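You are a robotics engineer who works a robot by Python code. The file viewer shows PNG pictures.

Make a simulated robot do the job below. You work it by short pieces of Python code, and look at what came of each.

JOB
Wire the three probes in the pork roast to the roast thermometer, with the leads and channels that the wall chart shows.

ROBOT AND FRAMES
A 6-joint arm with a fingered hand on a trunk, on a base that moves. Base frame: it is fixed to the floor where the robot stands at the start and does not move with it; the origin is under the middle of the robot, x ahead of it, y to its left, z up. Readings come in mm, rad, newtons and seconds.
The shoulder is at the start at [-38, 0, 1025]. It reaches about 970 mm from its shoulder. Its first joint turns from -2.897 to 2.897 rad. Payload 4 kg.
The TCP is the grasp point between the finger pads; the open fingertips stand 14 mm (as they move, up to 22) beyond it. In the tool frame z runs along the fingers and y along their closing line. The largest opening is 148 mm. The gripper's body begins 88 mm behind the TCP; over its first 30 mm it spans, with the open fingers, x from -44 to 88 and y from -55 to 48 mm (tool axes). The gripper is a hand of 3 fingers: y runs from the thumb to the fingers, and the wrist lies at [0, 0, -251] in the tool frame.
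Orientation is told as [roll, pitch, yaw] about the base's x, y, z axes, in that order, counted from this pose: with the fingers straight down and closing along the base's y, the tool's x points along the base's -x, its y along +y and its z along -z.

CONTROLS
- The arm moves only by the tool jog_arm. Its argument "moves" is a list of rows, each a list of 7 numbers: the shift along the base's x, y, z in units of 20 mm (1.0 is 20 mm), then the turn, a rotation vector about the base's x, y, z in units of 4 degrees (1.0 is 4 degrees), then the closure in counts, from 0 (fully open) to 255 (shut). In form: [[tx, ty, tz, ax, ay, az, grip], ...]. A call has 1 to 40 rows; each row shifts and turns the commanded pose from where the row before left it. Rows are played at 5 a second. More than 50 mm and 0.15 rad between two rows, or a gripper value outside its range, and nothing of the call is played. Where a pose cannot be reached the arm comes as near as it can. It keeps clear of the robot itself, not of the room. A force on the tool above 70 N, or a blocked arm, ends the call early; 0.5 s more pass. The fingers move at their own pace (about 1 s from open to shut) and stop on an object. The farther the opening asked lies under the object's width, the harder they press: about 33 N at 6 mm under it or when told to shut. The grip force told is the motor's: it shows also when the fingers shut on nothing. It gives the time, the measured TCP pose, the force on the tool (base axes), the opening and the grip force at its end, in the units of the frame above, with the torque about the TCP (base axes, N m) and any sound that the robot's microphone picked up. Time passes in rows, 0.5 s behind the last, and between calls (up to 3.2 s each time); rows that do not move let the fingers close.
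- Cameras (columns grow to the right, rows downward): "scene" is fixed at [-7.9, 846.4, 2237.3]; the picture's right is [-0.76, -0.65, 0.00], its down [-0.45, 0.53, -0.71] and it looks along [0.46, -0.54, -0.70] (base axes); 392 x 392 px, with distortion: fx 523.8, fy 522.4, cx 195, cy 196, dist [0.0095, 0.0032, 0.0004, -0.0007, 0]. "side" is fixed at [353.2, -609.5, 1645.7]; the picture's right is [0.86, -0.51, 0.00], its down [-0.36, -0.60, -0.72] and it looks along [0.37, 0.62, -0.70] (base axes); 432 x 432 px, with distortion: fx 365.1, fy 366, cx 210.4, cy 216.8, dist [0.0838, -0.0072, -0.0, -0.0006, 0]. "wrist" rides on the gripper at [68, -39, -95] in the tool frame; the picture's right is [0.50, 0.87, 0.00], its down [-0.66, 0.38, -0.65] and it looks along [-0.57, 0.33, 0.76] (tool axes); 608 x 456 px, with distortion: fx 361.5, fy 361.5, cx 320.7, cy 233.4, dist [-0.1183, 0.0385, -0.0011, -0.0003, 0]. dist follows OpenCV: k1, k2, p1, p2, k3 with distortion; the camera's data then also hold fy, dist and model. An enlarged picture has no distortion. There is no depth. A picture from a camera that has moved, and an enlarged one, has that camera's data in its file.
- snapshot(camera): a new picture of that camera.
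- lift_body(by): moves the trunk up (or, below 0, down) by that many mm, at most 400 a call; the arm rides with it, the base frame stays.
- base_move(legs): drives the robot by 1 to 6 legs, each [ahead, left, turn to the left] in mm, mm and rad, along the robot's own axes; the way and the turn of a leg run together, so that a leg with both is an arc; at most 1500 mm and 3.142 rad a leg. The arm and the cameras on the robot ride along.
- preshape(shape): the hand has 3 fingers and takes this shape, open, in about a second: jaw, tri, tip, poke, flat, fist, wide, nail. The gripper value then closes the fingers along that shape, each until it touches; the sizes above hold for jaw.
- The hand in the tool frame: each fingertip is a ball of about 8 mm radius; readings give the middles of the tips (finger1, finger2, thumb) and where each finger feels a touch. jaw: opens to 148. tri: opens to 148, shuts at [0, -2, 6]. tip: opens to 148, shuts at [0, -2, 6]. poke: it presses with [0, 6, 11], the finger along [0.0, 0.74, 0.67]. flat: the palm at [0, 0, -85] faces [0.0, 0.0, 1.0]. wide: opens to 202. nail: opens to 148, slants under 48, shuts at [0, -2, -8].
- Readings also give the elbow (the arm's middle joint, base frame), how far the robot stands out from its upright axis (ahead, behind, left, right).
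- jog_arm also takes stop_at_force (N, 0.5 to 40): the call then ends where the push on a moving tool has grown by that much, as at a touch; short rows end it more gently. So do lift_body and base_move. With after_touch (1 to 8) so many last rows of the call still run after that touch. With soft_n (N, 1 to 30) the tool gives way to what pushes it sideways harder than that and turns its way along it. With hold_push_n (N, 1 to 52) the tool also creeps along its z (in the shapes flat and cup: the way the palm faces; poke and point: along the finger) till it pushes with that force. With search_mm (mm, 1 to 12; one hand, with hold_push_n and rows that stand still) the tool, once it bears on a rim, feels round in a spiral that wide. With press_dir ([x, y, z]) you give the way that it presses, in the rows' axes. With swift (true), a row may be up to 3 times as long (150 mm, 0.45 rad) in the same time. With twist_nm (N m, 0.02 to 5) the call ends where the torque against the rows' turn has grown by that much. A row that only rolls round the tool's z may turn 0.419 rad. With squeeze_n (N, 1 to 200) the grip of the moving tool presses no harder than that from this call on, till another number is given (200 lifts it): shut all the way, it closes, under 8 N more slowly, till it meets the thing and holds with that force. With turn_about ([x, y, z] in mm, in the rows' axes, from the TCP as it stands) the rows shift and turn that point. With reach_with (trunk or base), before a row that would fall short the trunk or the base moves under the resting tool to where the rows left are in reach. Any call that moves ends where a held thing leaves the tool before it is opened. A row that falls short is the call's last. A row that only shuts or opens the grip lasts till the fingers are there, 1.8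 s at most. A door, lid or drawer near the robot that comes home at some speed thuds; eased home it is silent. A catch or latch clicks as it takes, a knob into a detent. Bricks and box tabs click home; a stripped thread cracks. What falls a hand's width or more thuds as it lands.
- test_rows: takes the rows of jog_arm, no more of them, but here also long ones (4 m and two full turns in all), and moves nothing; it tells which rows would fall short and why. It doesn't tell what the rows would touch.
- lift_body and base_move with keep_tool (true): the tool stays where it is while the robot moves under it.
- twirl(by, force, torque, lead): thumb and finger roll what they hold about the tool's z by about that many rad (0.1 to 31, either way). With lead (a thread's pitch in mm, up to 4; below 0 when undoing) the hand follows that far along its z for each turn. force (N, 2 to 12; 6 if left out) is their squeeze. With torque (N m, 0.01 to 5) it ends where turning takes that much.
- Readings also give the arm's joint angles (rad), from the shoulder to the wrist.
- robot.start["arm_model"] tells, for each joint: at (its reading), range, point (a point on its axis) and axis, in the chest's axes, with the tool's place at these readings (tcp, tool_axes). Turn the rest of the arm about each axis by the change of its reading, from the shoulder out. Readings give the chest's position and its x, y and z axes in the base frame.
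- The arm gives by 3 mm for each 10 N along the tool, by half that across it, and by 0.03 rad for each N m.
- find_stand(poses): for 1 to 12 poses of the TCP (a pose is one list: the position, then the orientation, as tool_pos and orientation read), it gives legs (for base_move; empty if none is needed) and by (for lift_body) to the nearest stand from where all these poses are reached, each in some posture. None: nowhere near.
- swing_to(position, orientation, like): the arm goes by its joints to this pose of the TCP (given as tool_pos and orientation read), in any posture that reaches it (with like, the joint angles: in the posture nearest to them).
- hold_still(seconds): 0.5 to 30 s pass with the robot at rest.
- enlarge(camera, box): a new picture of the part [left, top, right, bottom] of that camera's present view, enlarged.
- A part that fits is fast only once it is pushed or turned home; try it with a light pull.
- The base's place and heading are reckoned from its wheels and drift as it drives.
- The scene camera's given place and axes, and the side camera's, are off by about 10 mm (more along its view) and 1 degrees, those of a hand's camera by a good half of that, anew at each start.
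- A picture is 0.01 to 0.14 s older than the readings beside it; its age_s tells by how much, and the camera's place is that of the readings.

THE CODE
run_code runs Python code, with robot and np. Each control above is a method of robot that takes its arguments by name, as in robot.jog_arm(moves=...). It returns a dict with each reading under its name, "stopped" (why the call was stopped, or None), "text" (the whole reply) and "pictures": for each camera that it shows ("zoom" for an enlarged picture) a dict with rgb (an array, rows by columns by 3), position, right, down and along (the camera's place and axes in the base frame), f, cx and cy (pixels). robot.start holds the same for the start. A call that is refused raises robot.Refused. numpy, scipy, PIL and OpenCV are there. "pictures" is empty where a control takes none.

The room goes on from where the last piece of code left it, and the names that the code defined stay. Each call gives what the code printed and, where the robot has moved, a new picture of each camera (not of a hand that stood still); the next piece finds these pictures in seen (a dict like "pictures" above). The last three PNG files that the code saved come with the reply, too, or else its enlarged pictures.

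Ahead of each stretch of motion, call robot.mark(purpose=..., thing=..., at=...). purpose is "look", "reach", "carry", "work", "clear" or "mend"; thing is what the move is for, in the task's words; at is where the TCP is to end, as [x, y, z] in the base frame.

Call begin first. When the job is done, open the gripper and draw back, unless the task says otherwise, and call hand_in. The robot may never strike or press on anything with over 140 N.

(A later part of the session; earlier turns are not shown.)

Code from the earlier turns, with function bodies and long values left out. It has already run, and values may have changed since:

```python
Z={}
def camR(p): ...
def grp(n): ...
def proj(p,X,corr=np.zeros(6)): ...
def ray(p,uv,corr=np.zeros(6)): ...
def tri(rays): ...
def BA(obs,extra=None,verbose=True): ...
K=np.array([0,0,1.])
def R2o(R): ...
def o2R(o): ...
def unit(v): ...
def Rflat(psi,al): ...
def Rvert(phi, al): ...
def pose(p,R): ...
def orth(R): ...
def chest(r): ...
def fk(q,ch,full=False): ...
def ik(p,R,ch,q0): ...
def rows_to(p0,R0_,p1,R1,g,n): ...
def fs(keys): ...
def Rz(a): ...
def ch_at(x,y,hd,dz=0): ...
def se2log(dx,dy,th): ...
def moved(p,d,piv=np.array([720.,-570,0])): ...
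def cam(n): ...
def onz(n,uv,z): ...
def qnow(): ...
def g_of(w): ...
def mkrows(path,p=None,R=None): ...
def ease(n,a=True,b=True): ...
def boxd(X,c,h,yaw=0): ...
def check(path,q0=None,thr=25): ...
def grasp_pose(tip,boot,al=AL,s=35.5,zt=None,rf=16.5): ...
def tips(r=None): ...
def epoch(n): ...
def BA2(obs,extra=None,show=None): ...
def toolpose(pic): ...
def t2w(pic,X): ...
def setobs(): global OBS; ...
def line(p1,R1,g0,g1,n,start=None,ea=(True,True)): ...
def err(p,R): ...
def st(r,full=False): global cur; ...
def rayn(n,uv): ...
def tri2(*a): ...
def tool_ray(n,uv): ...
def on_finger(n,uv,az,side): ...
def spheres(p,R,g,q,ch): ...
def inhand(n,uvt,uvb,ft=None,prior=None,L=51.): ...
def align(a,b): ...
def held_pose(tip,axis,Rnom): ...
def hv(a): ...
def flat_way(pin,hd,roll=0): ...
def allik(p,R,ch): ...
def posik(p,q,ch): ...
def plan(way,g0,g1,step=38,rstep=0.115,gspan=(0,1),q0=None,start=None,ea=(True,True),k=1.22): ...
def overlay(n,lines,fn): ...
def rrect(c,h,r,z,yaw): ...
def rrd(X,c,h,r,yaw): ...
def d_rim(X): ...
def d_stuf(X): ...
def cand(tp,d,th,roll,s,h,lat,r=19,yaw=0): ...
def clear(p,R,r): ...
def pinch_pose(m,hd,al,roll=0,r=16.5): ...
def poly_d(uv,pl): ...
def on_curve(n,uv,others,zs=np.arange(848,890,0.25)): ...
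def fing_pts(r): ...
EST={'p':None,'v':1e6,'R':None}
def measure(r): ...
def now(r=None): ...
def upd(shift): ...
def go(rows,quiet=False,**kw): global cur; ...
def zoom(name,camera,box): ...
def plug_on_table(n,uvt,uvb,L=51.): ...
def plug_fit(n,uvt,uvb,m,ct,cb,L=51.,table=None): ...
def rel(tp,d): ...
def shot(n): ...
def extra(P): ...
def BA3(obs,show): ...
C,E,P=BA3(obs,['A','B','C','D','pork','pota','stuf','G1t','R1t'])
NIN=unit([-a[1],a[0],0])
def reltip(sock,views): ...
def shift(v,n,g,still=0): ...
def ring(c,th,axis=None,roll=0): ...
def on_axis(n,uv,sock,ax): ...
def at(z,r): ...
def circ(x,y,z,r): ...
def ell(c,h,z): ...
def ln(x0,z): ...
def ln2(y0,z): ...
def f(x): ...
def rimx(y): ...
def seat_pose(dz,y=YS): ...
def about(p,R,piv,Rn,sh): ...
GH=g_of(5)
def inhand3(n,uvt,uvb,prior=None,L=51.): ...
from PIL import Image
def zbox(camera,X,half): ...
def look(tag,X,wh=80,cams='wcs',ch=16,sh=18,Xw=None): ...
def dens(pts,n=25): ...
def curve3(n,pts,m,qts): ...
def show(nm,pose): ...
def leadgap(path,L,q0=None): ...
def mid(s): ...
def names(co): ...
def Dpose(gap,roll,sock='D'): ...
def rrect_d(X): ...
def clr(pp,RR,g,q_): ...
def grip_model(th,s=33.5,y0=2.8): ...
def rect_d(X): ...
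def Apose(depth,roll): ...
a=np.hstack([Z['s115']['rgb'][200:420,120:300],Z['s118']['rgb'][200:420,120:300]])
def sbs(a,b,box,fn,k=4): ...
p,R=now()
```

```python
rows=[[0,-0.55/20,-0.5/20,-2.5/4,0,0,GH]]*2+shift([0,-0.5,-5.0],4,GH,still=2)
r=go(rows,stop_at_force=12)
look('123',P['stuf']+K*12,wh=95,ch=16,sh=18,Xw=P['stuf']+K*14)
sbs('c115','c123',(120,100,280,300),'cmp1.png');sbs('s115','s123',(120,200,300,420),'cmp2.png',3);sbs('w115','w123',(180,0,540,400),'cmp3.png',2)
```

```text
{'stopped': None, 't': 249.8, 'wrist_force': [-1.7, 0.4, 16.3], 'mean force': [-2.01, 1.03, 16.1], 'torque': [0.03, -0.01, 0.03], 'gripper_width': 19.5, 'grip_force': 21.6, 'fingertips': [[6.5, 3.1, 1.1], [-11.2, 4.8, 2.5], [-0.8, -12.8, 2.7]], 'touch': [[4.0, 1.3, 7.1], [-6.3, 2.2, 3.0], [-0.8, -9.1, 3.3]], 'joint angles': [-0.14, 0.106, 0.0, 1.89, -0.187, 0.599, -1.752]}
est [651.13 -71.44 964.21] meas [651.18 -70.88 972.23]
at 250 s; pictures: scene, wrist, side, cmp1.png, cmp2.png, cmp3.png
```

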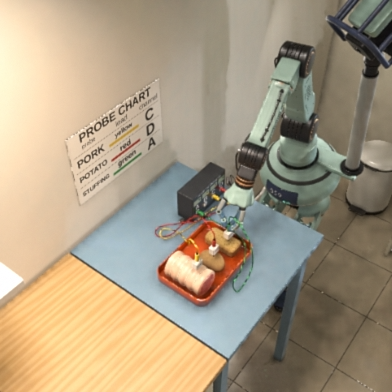

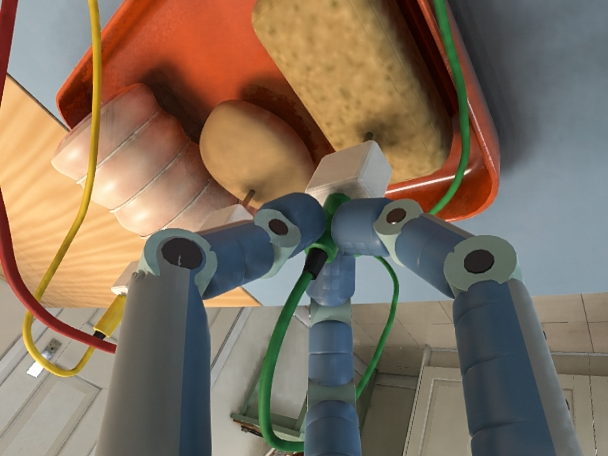

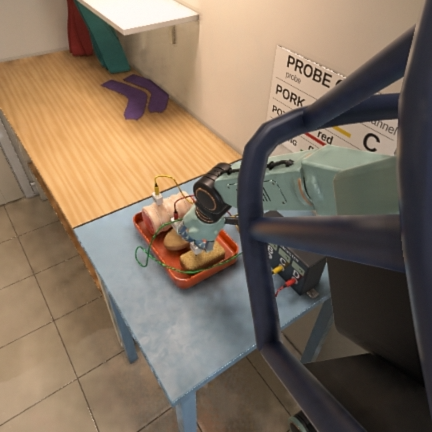

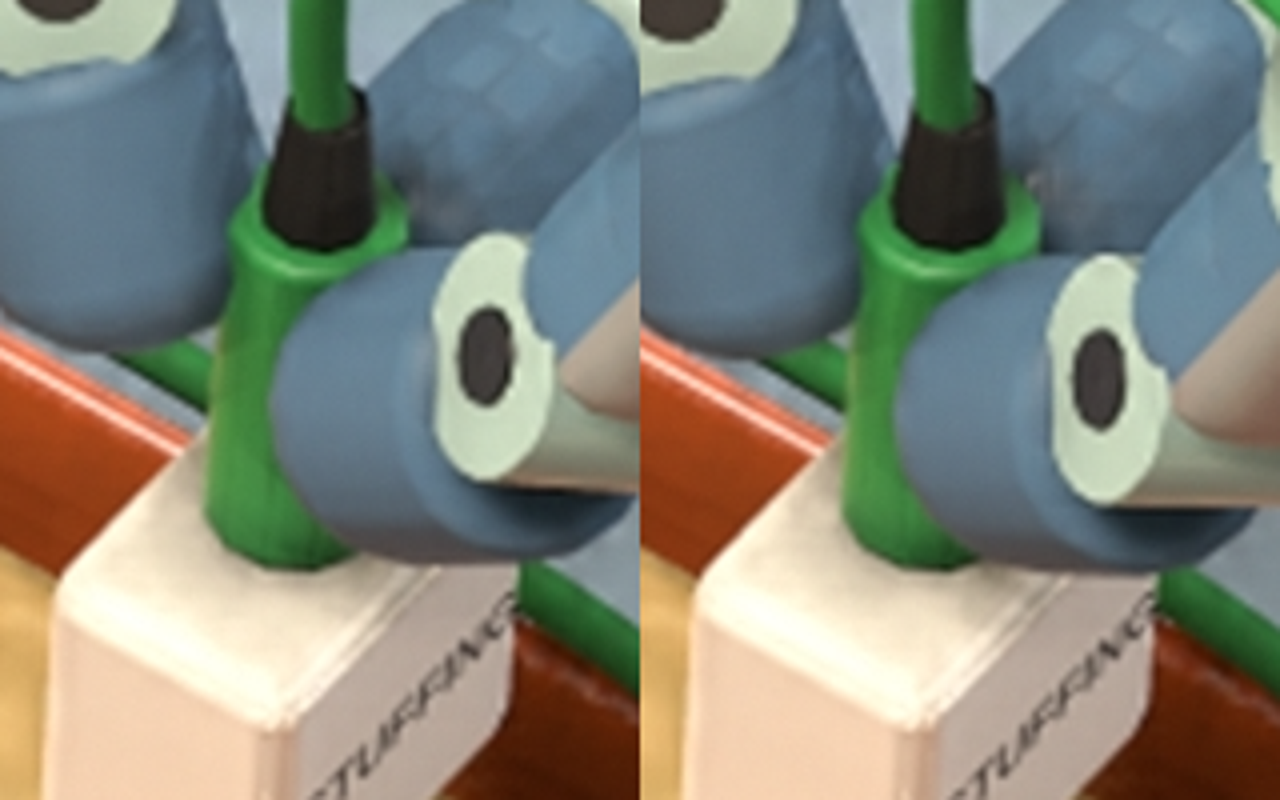

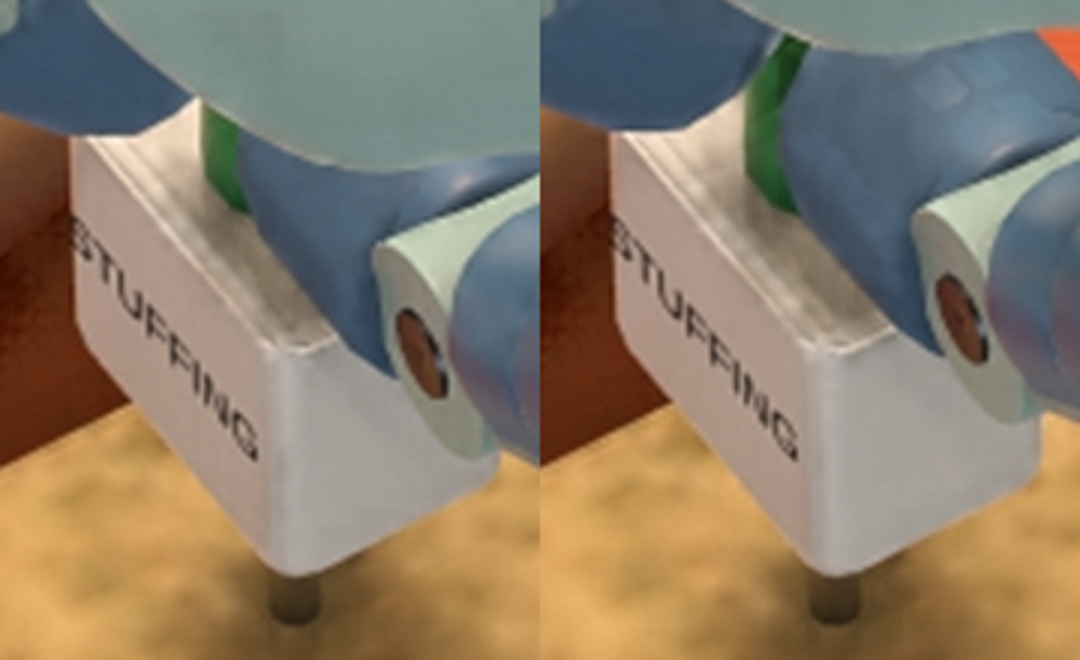

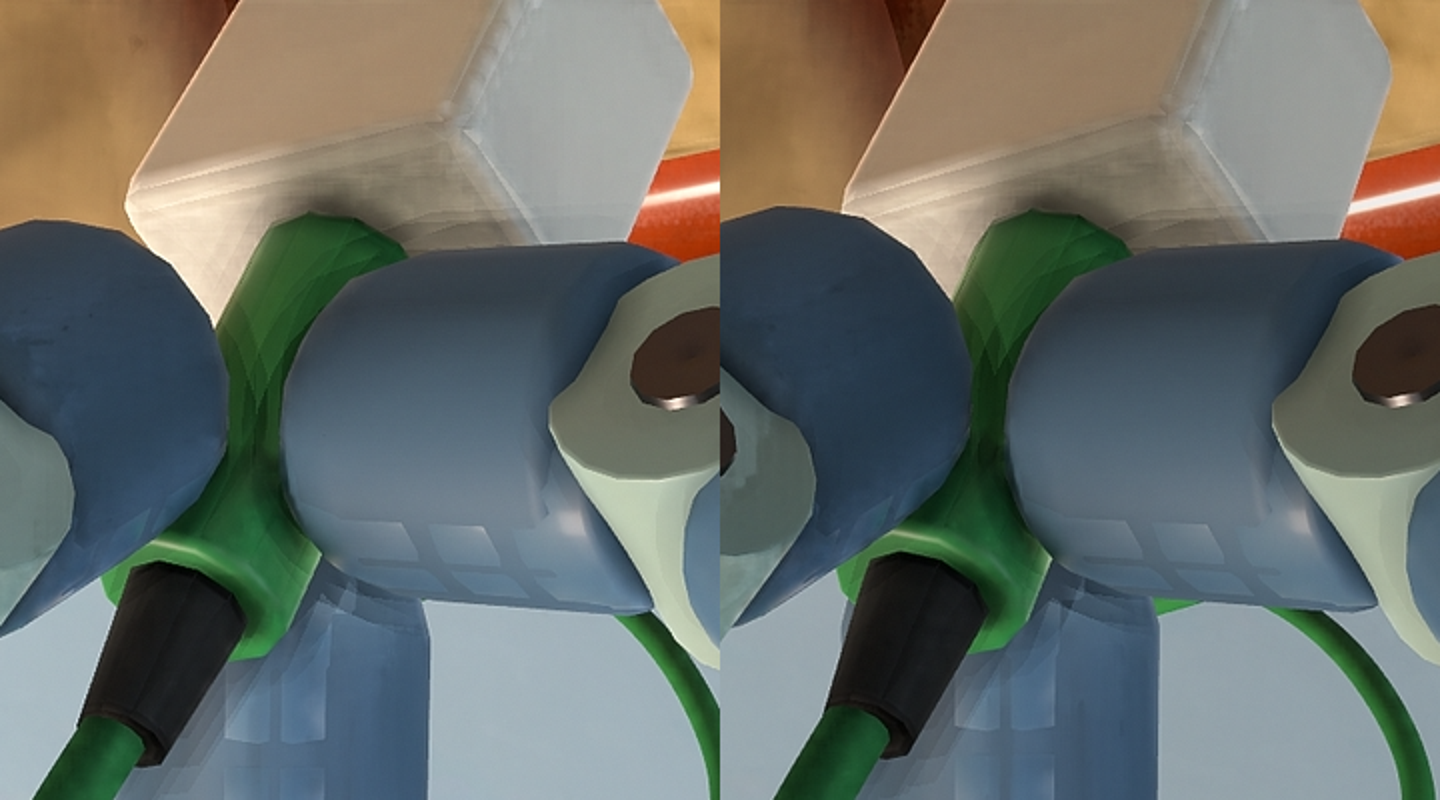

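```python
p,R=now();p=np.array([651.1,-71.2,965.0]);EST['p']=p.copy()
pst=p+np.array([0,-1,9]);p1_=p+np.array([0,-25,58]);pend=np.array([655,-175,1115.])
pathE=[(p+K*3.5,R,GH),(p+K*5,R,g_of(28)),(pst,R,g_of(38))]+plan([(p1_,R),(pend,R)],g_of(38),0,gspan=(0.45,0.95),step=24,start=(pst,R))
check(pathE)
robot.mark(purpose='clear',thing='green plug in the stuffing probe',at=[float(a) for a in pend])
r=go(mkrows(pathE)+[[0,0,0,0,0,0,0]])
zoom('c124','scene',[145,160,275,290]);Image.fromarray(Z['c124']['rgb']).resize((980,980),Image.BICUBIC).save('c124.png')
look('125',P['stuf']+K*12,ch=16,cams='c');sbs('c115','c125',(120,100,280,300),'cmp1.png')
zoom('s124','side',[125,170,245,290]);Image.fromarray(Z['s124']['rgb']).resize((864,864),Image.BICUBIC).save('s124.png')
Image.fromarray(Z['c124']['rgb']).resize((980,980),Image.BICUBIC).save('c124b.png')
```

```text
[[-0.14  0.1   1.89 -0.18  0.6  -1.76]
 [-0.15 -0.02  1.89 -0.17  0.72 -1.77]
 [-0.2  -0.28  1.93 -0.17  0.95 -1.75]]
rows 12 ikerr 0.0 max dq [0.01 0.05 0.01 0.01 0.05 0.  ] minJ6 0.59 end q [-0.2  -0.28  1.93 -0.17  0.95 -1.75]
{('fing', 'p_stuf'): (0, 0), ('fing', 'pl_stuf'): (-5, 0)}
{'stopped': None, 't': 253.5, 'wrist_force': [-0.7, 0.0, -0.1], 'torque': [0.02, -0.01, -0.02], 'gripper_width': 148.0, 'grip_force': 0.0, 'fingertips': [[71.0, 41.6, 5.8], [-71.1, 40.8, 6.0], [0.0, -81.8, 5.6]], 'joint angles': [-0.204, -0.276, 0.0, 1.932, -0.169, 0.956, -1.751]}
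est [ 655.11 -175.19 1113.54] meas [ 655.37 -175.61 1110.23]
at 254 s; pictures: scene, wrist, side, cmp1.png, s124.png, c124b.png
```

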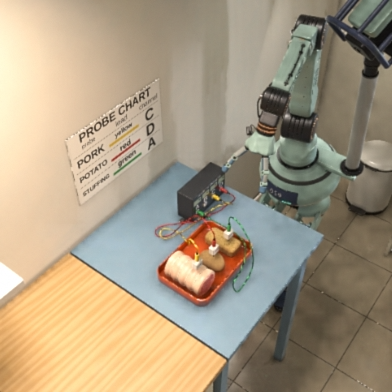

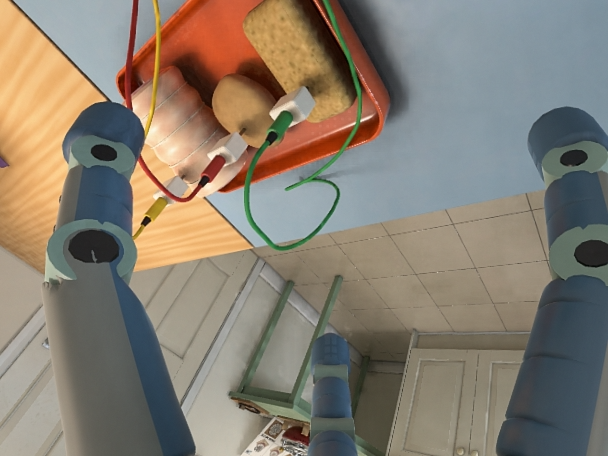

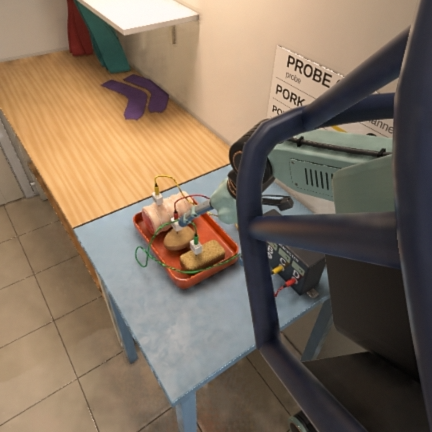

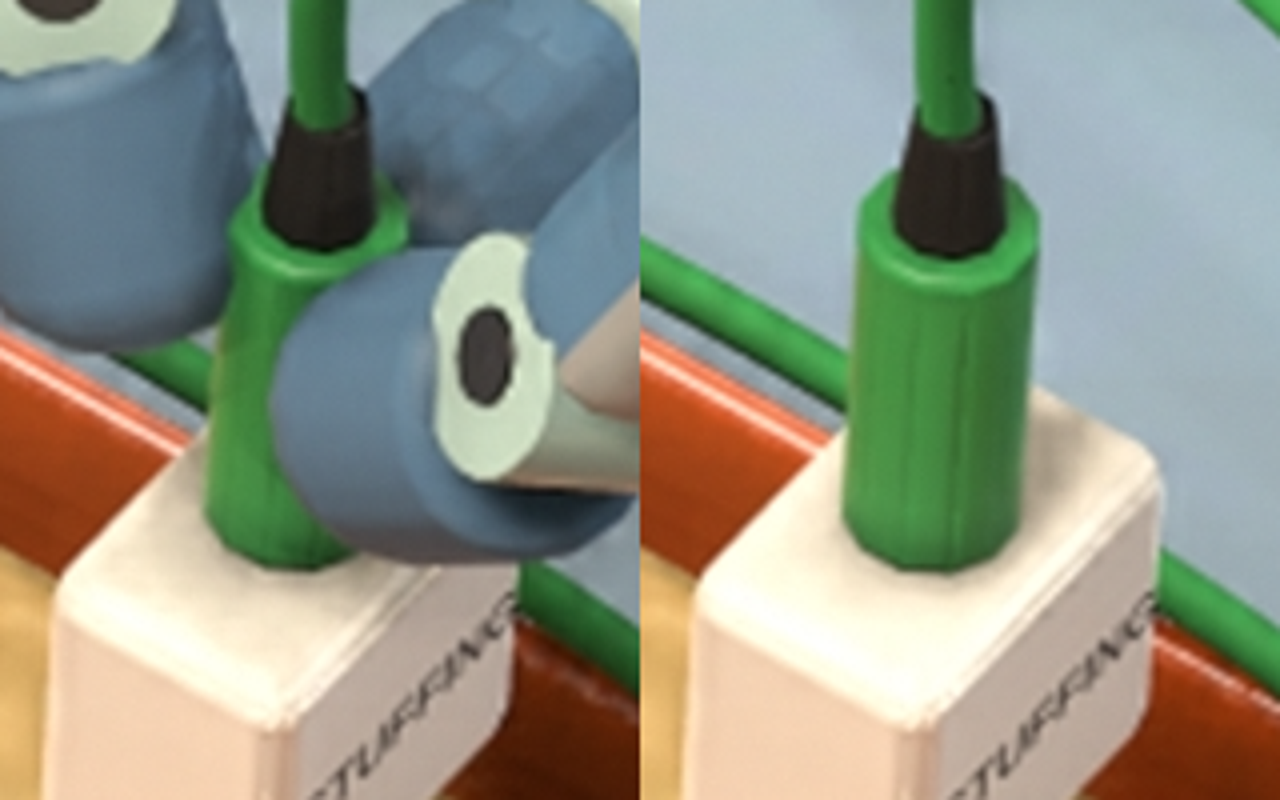

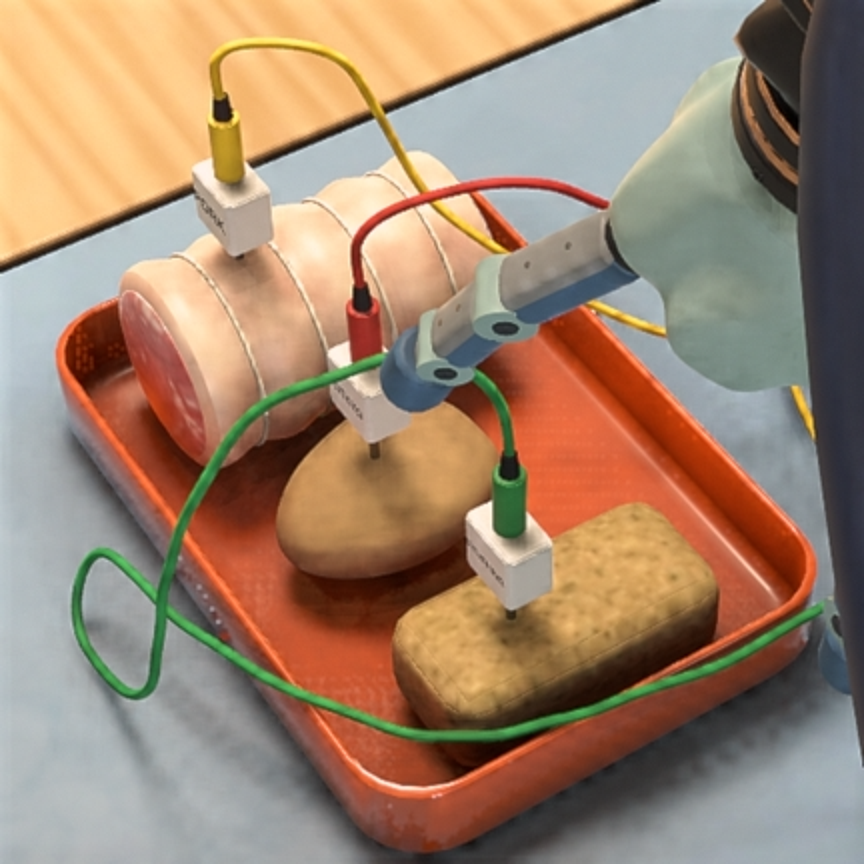

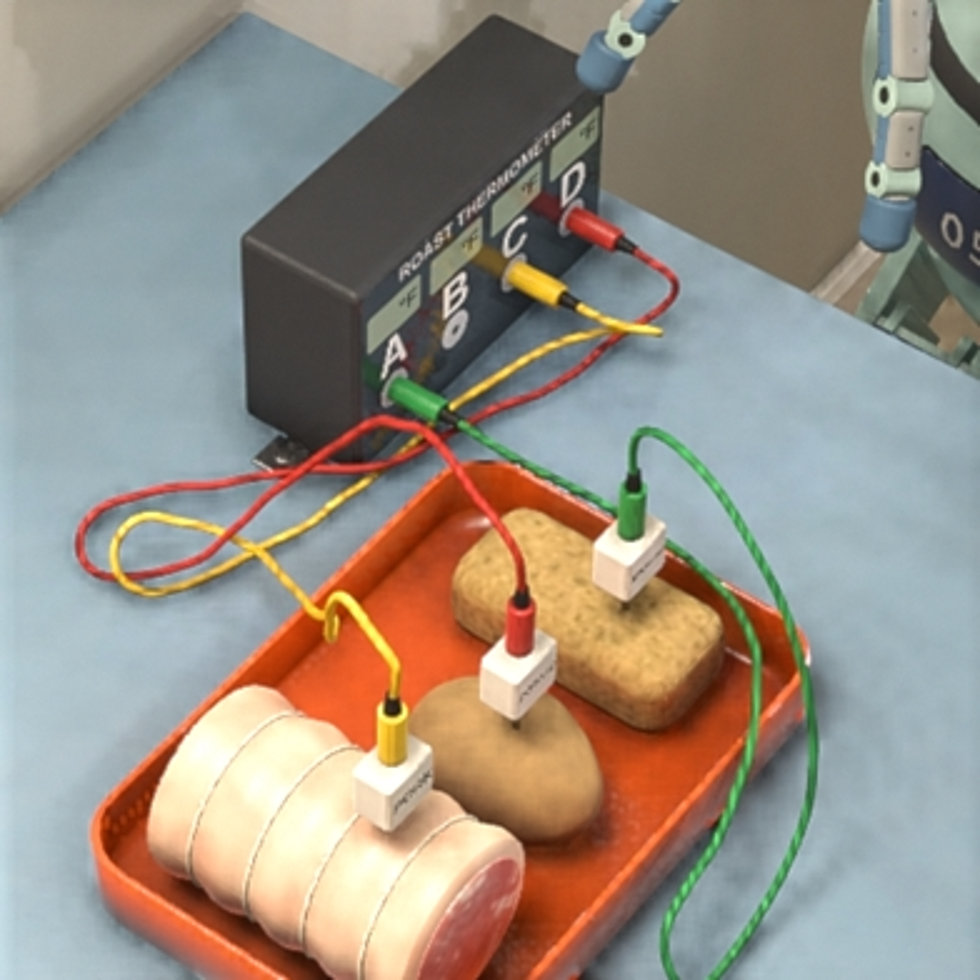

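```python
zoom('c126','scene',[58,75,188,205]);Image.fromarray(Z['c126']['rgb']).resize((784,784),Image.BICUBIC).save('chart.png')
from PIL import ImageDraw
tiles=[]
for i,(k_,ax) in enumerate((('A',-NIN),('C',-NIN),('D',-NIN),('pork',K),('pota',K),('stuf',K))):
    n=f'c13{i}';zoom(n,'scene',zbox('scene',P[k_]+ax*18,11))
    im=Image.fromarray(Z[n]['rgb']);dr=ImageDraw.Draw(im)
    for s_ in (0,37.5):
        u,v=proj(cam(n),P[k_]+ax*s_,C['scene']);dr.line([u-5,v,u+5,v],fill='cyan');dr.line([u,v-5,u,v+5],fill='cyan')
    tiles.append(np.array(im))
Image.fromarray(np.vstack([np.hstack(tiles[:3]),np.hstack(tiles[3:])])).save('plugs.png')
```

```text
at 254 s; pictures: chart.png, plugs.png
```

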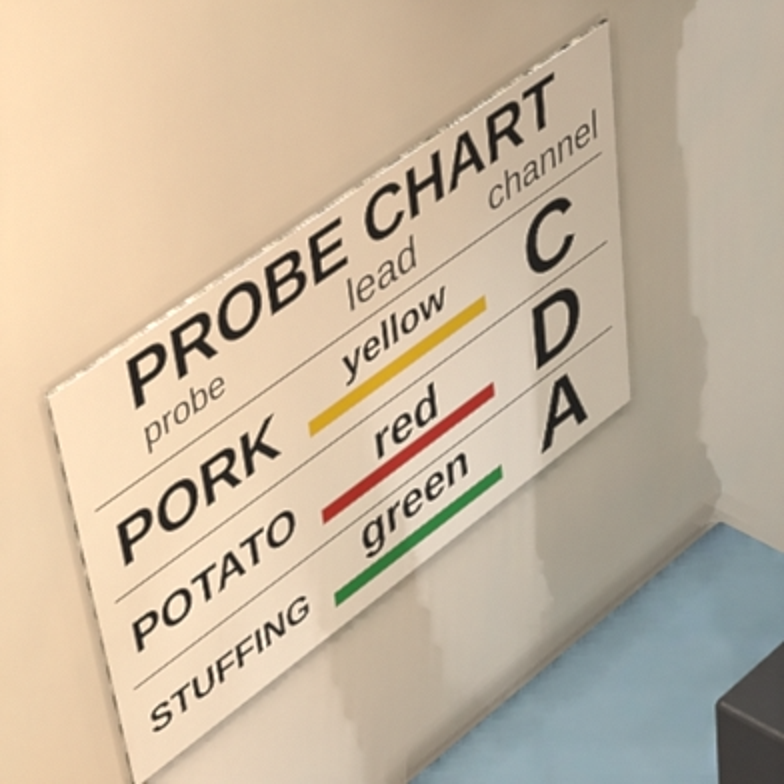

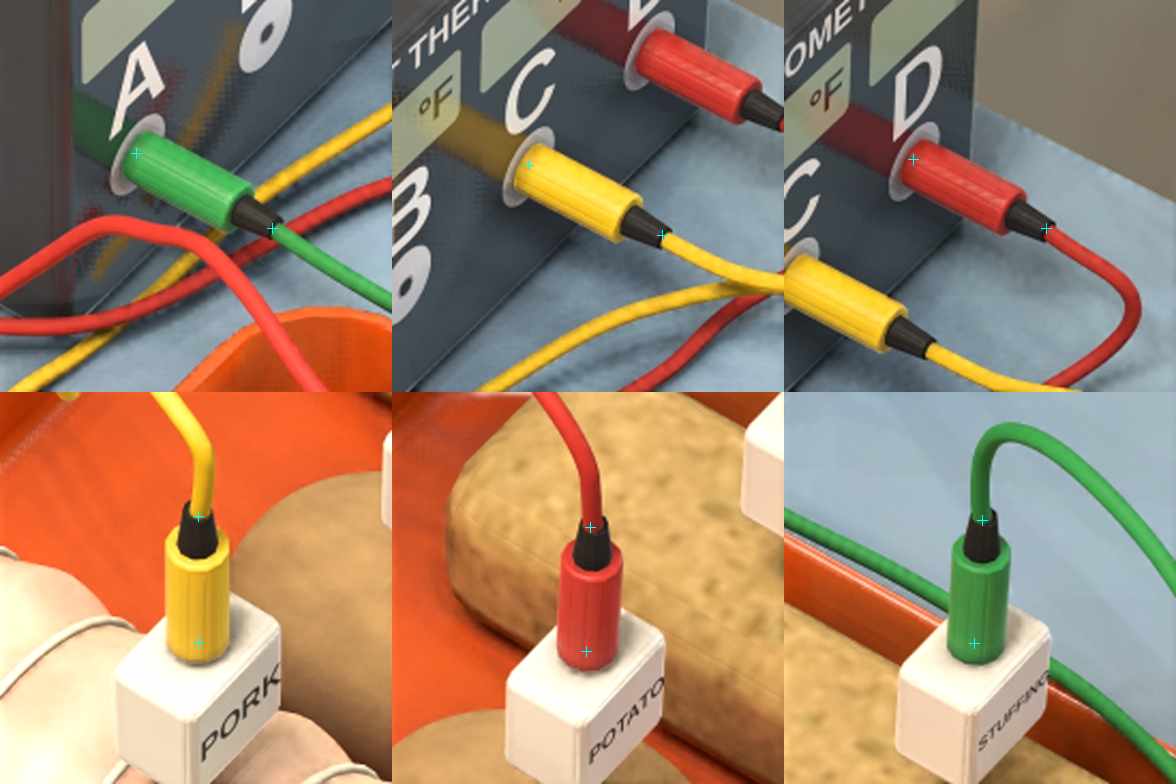

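Request:
hand_in()

```text
Handed in.
```

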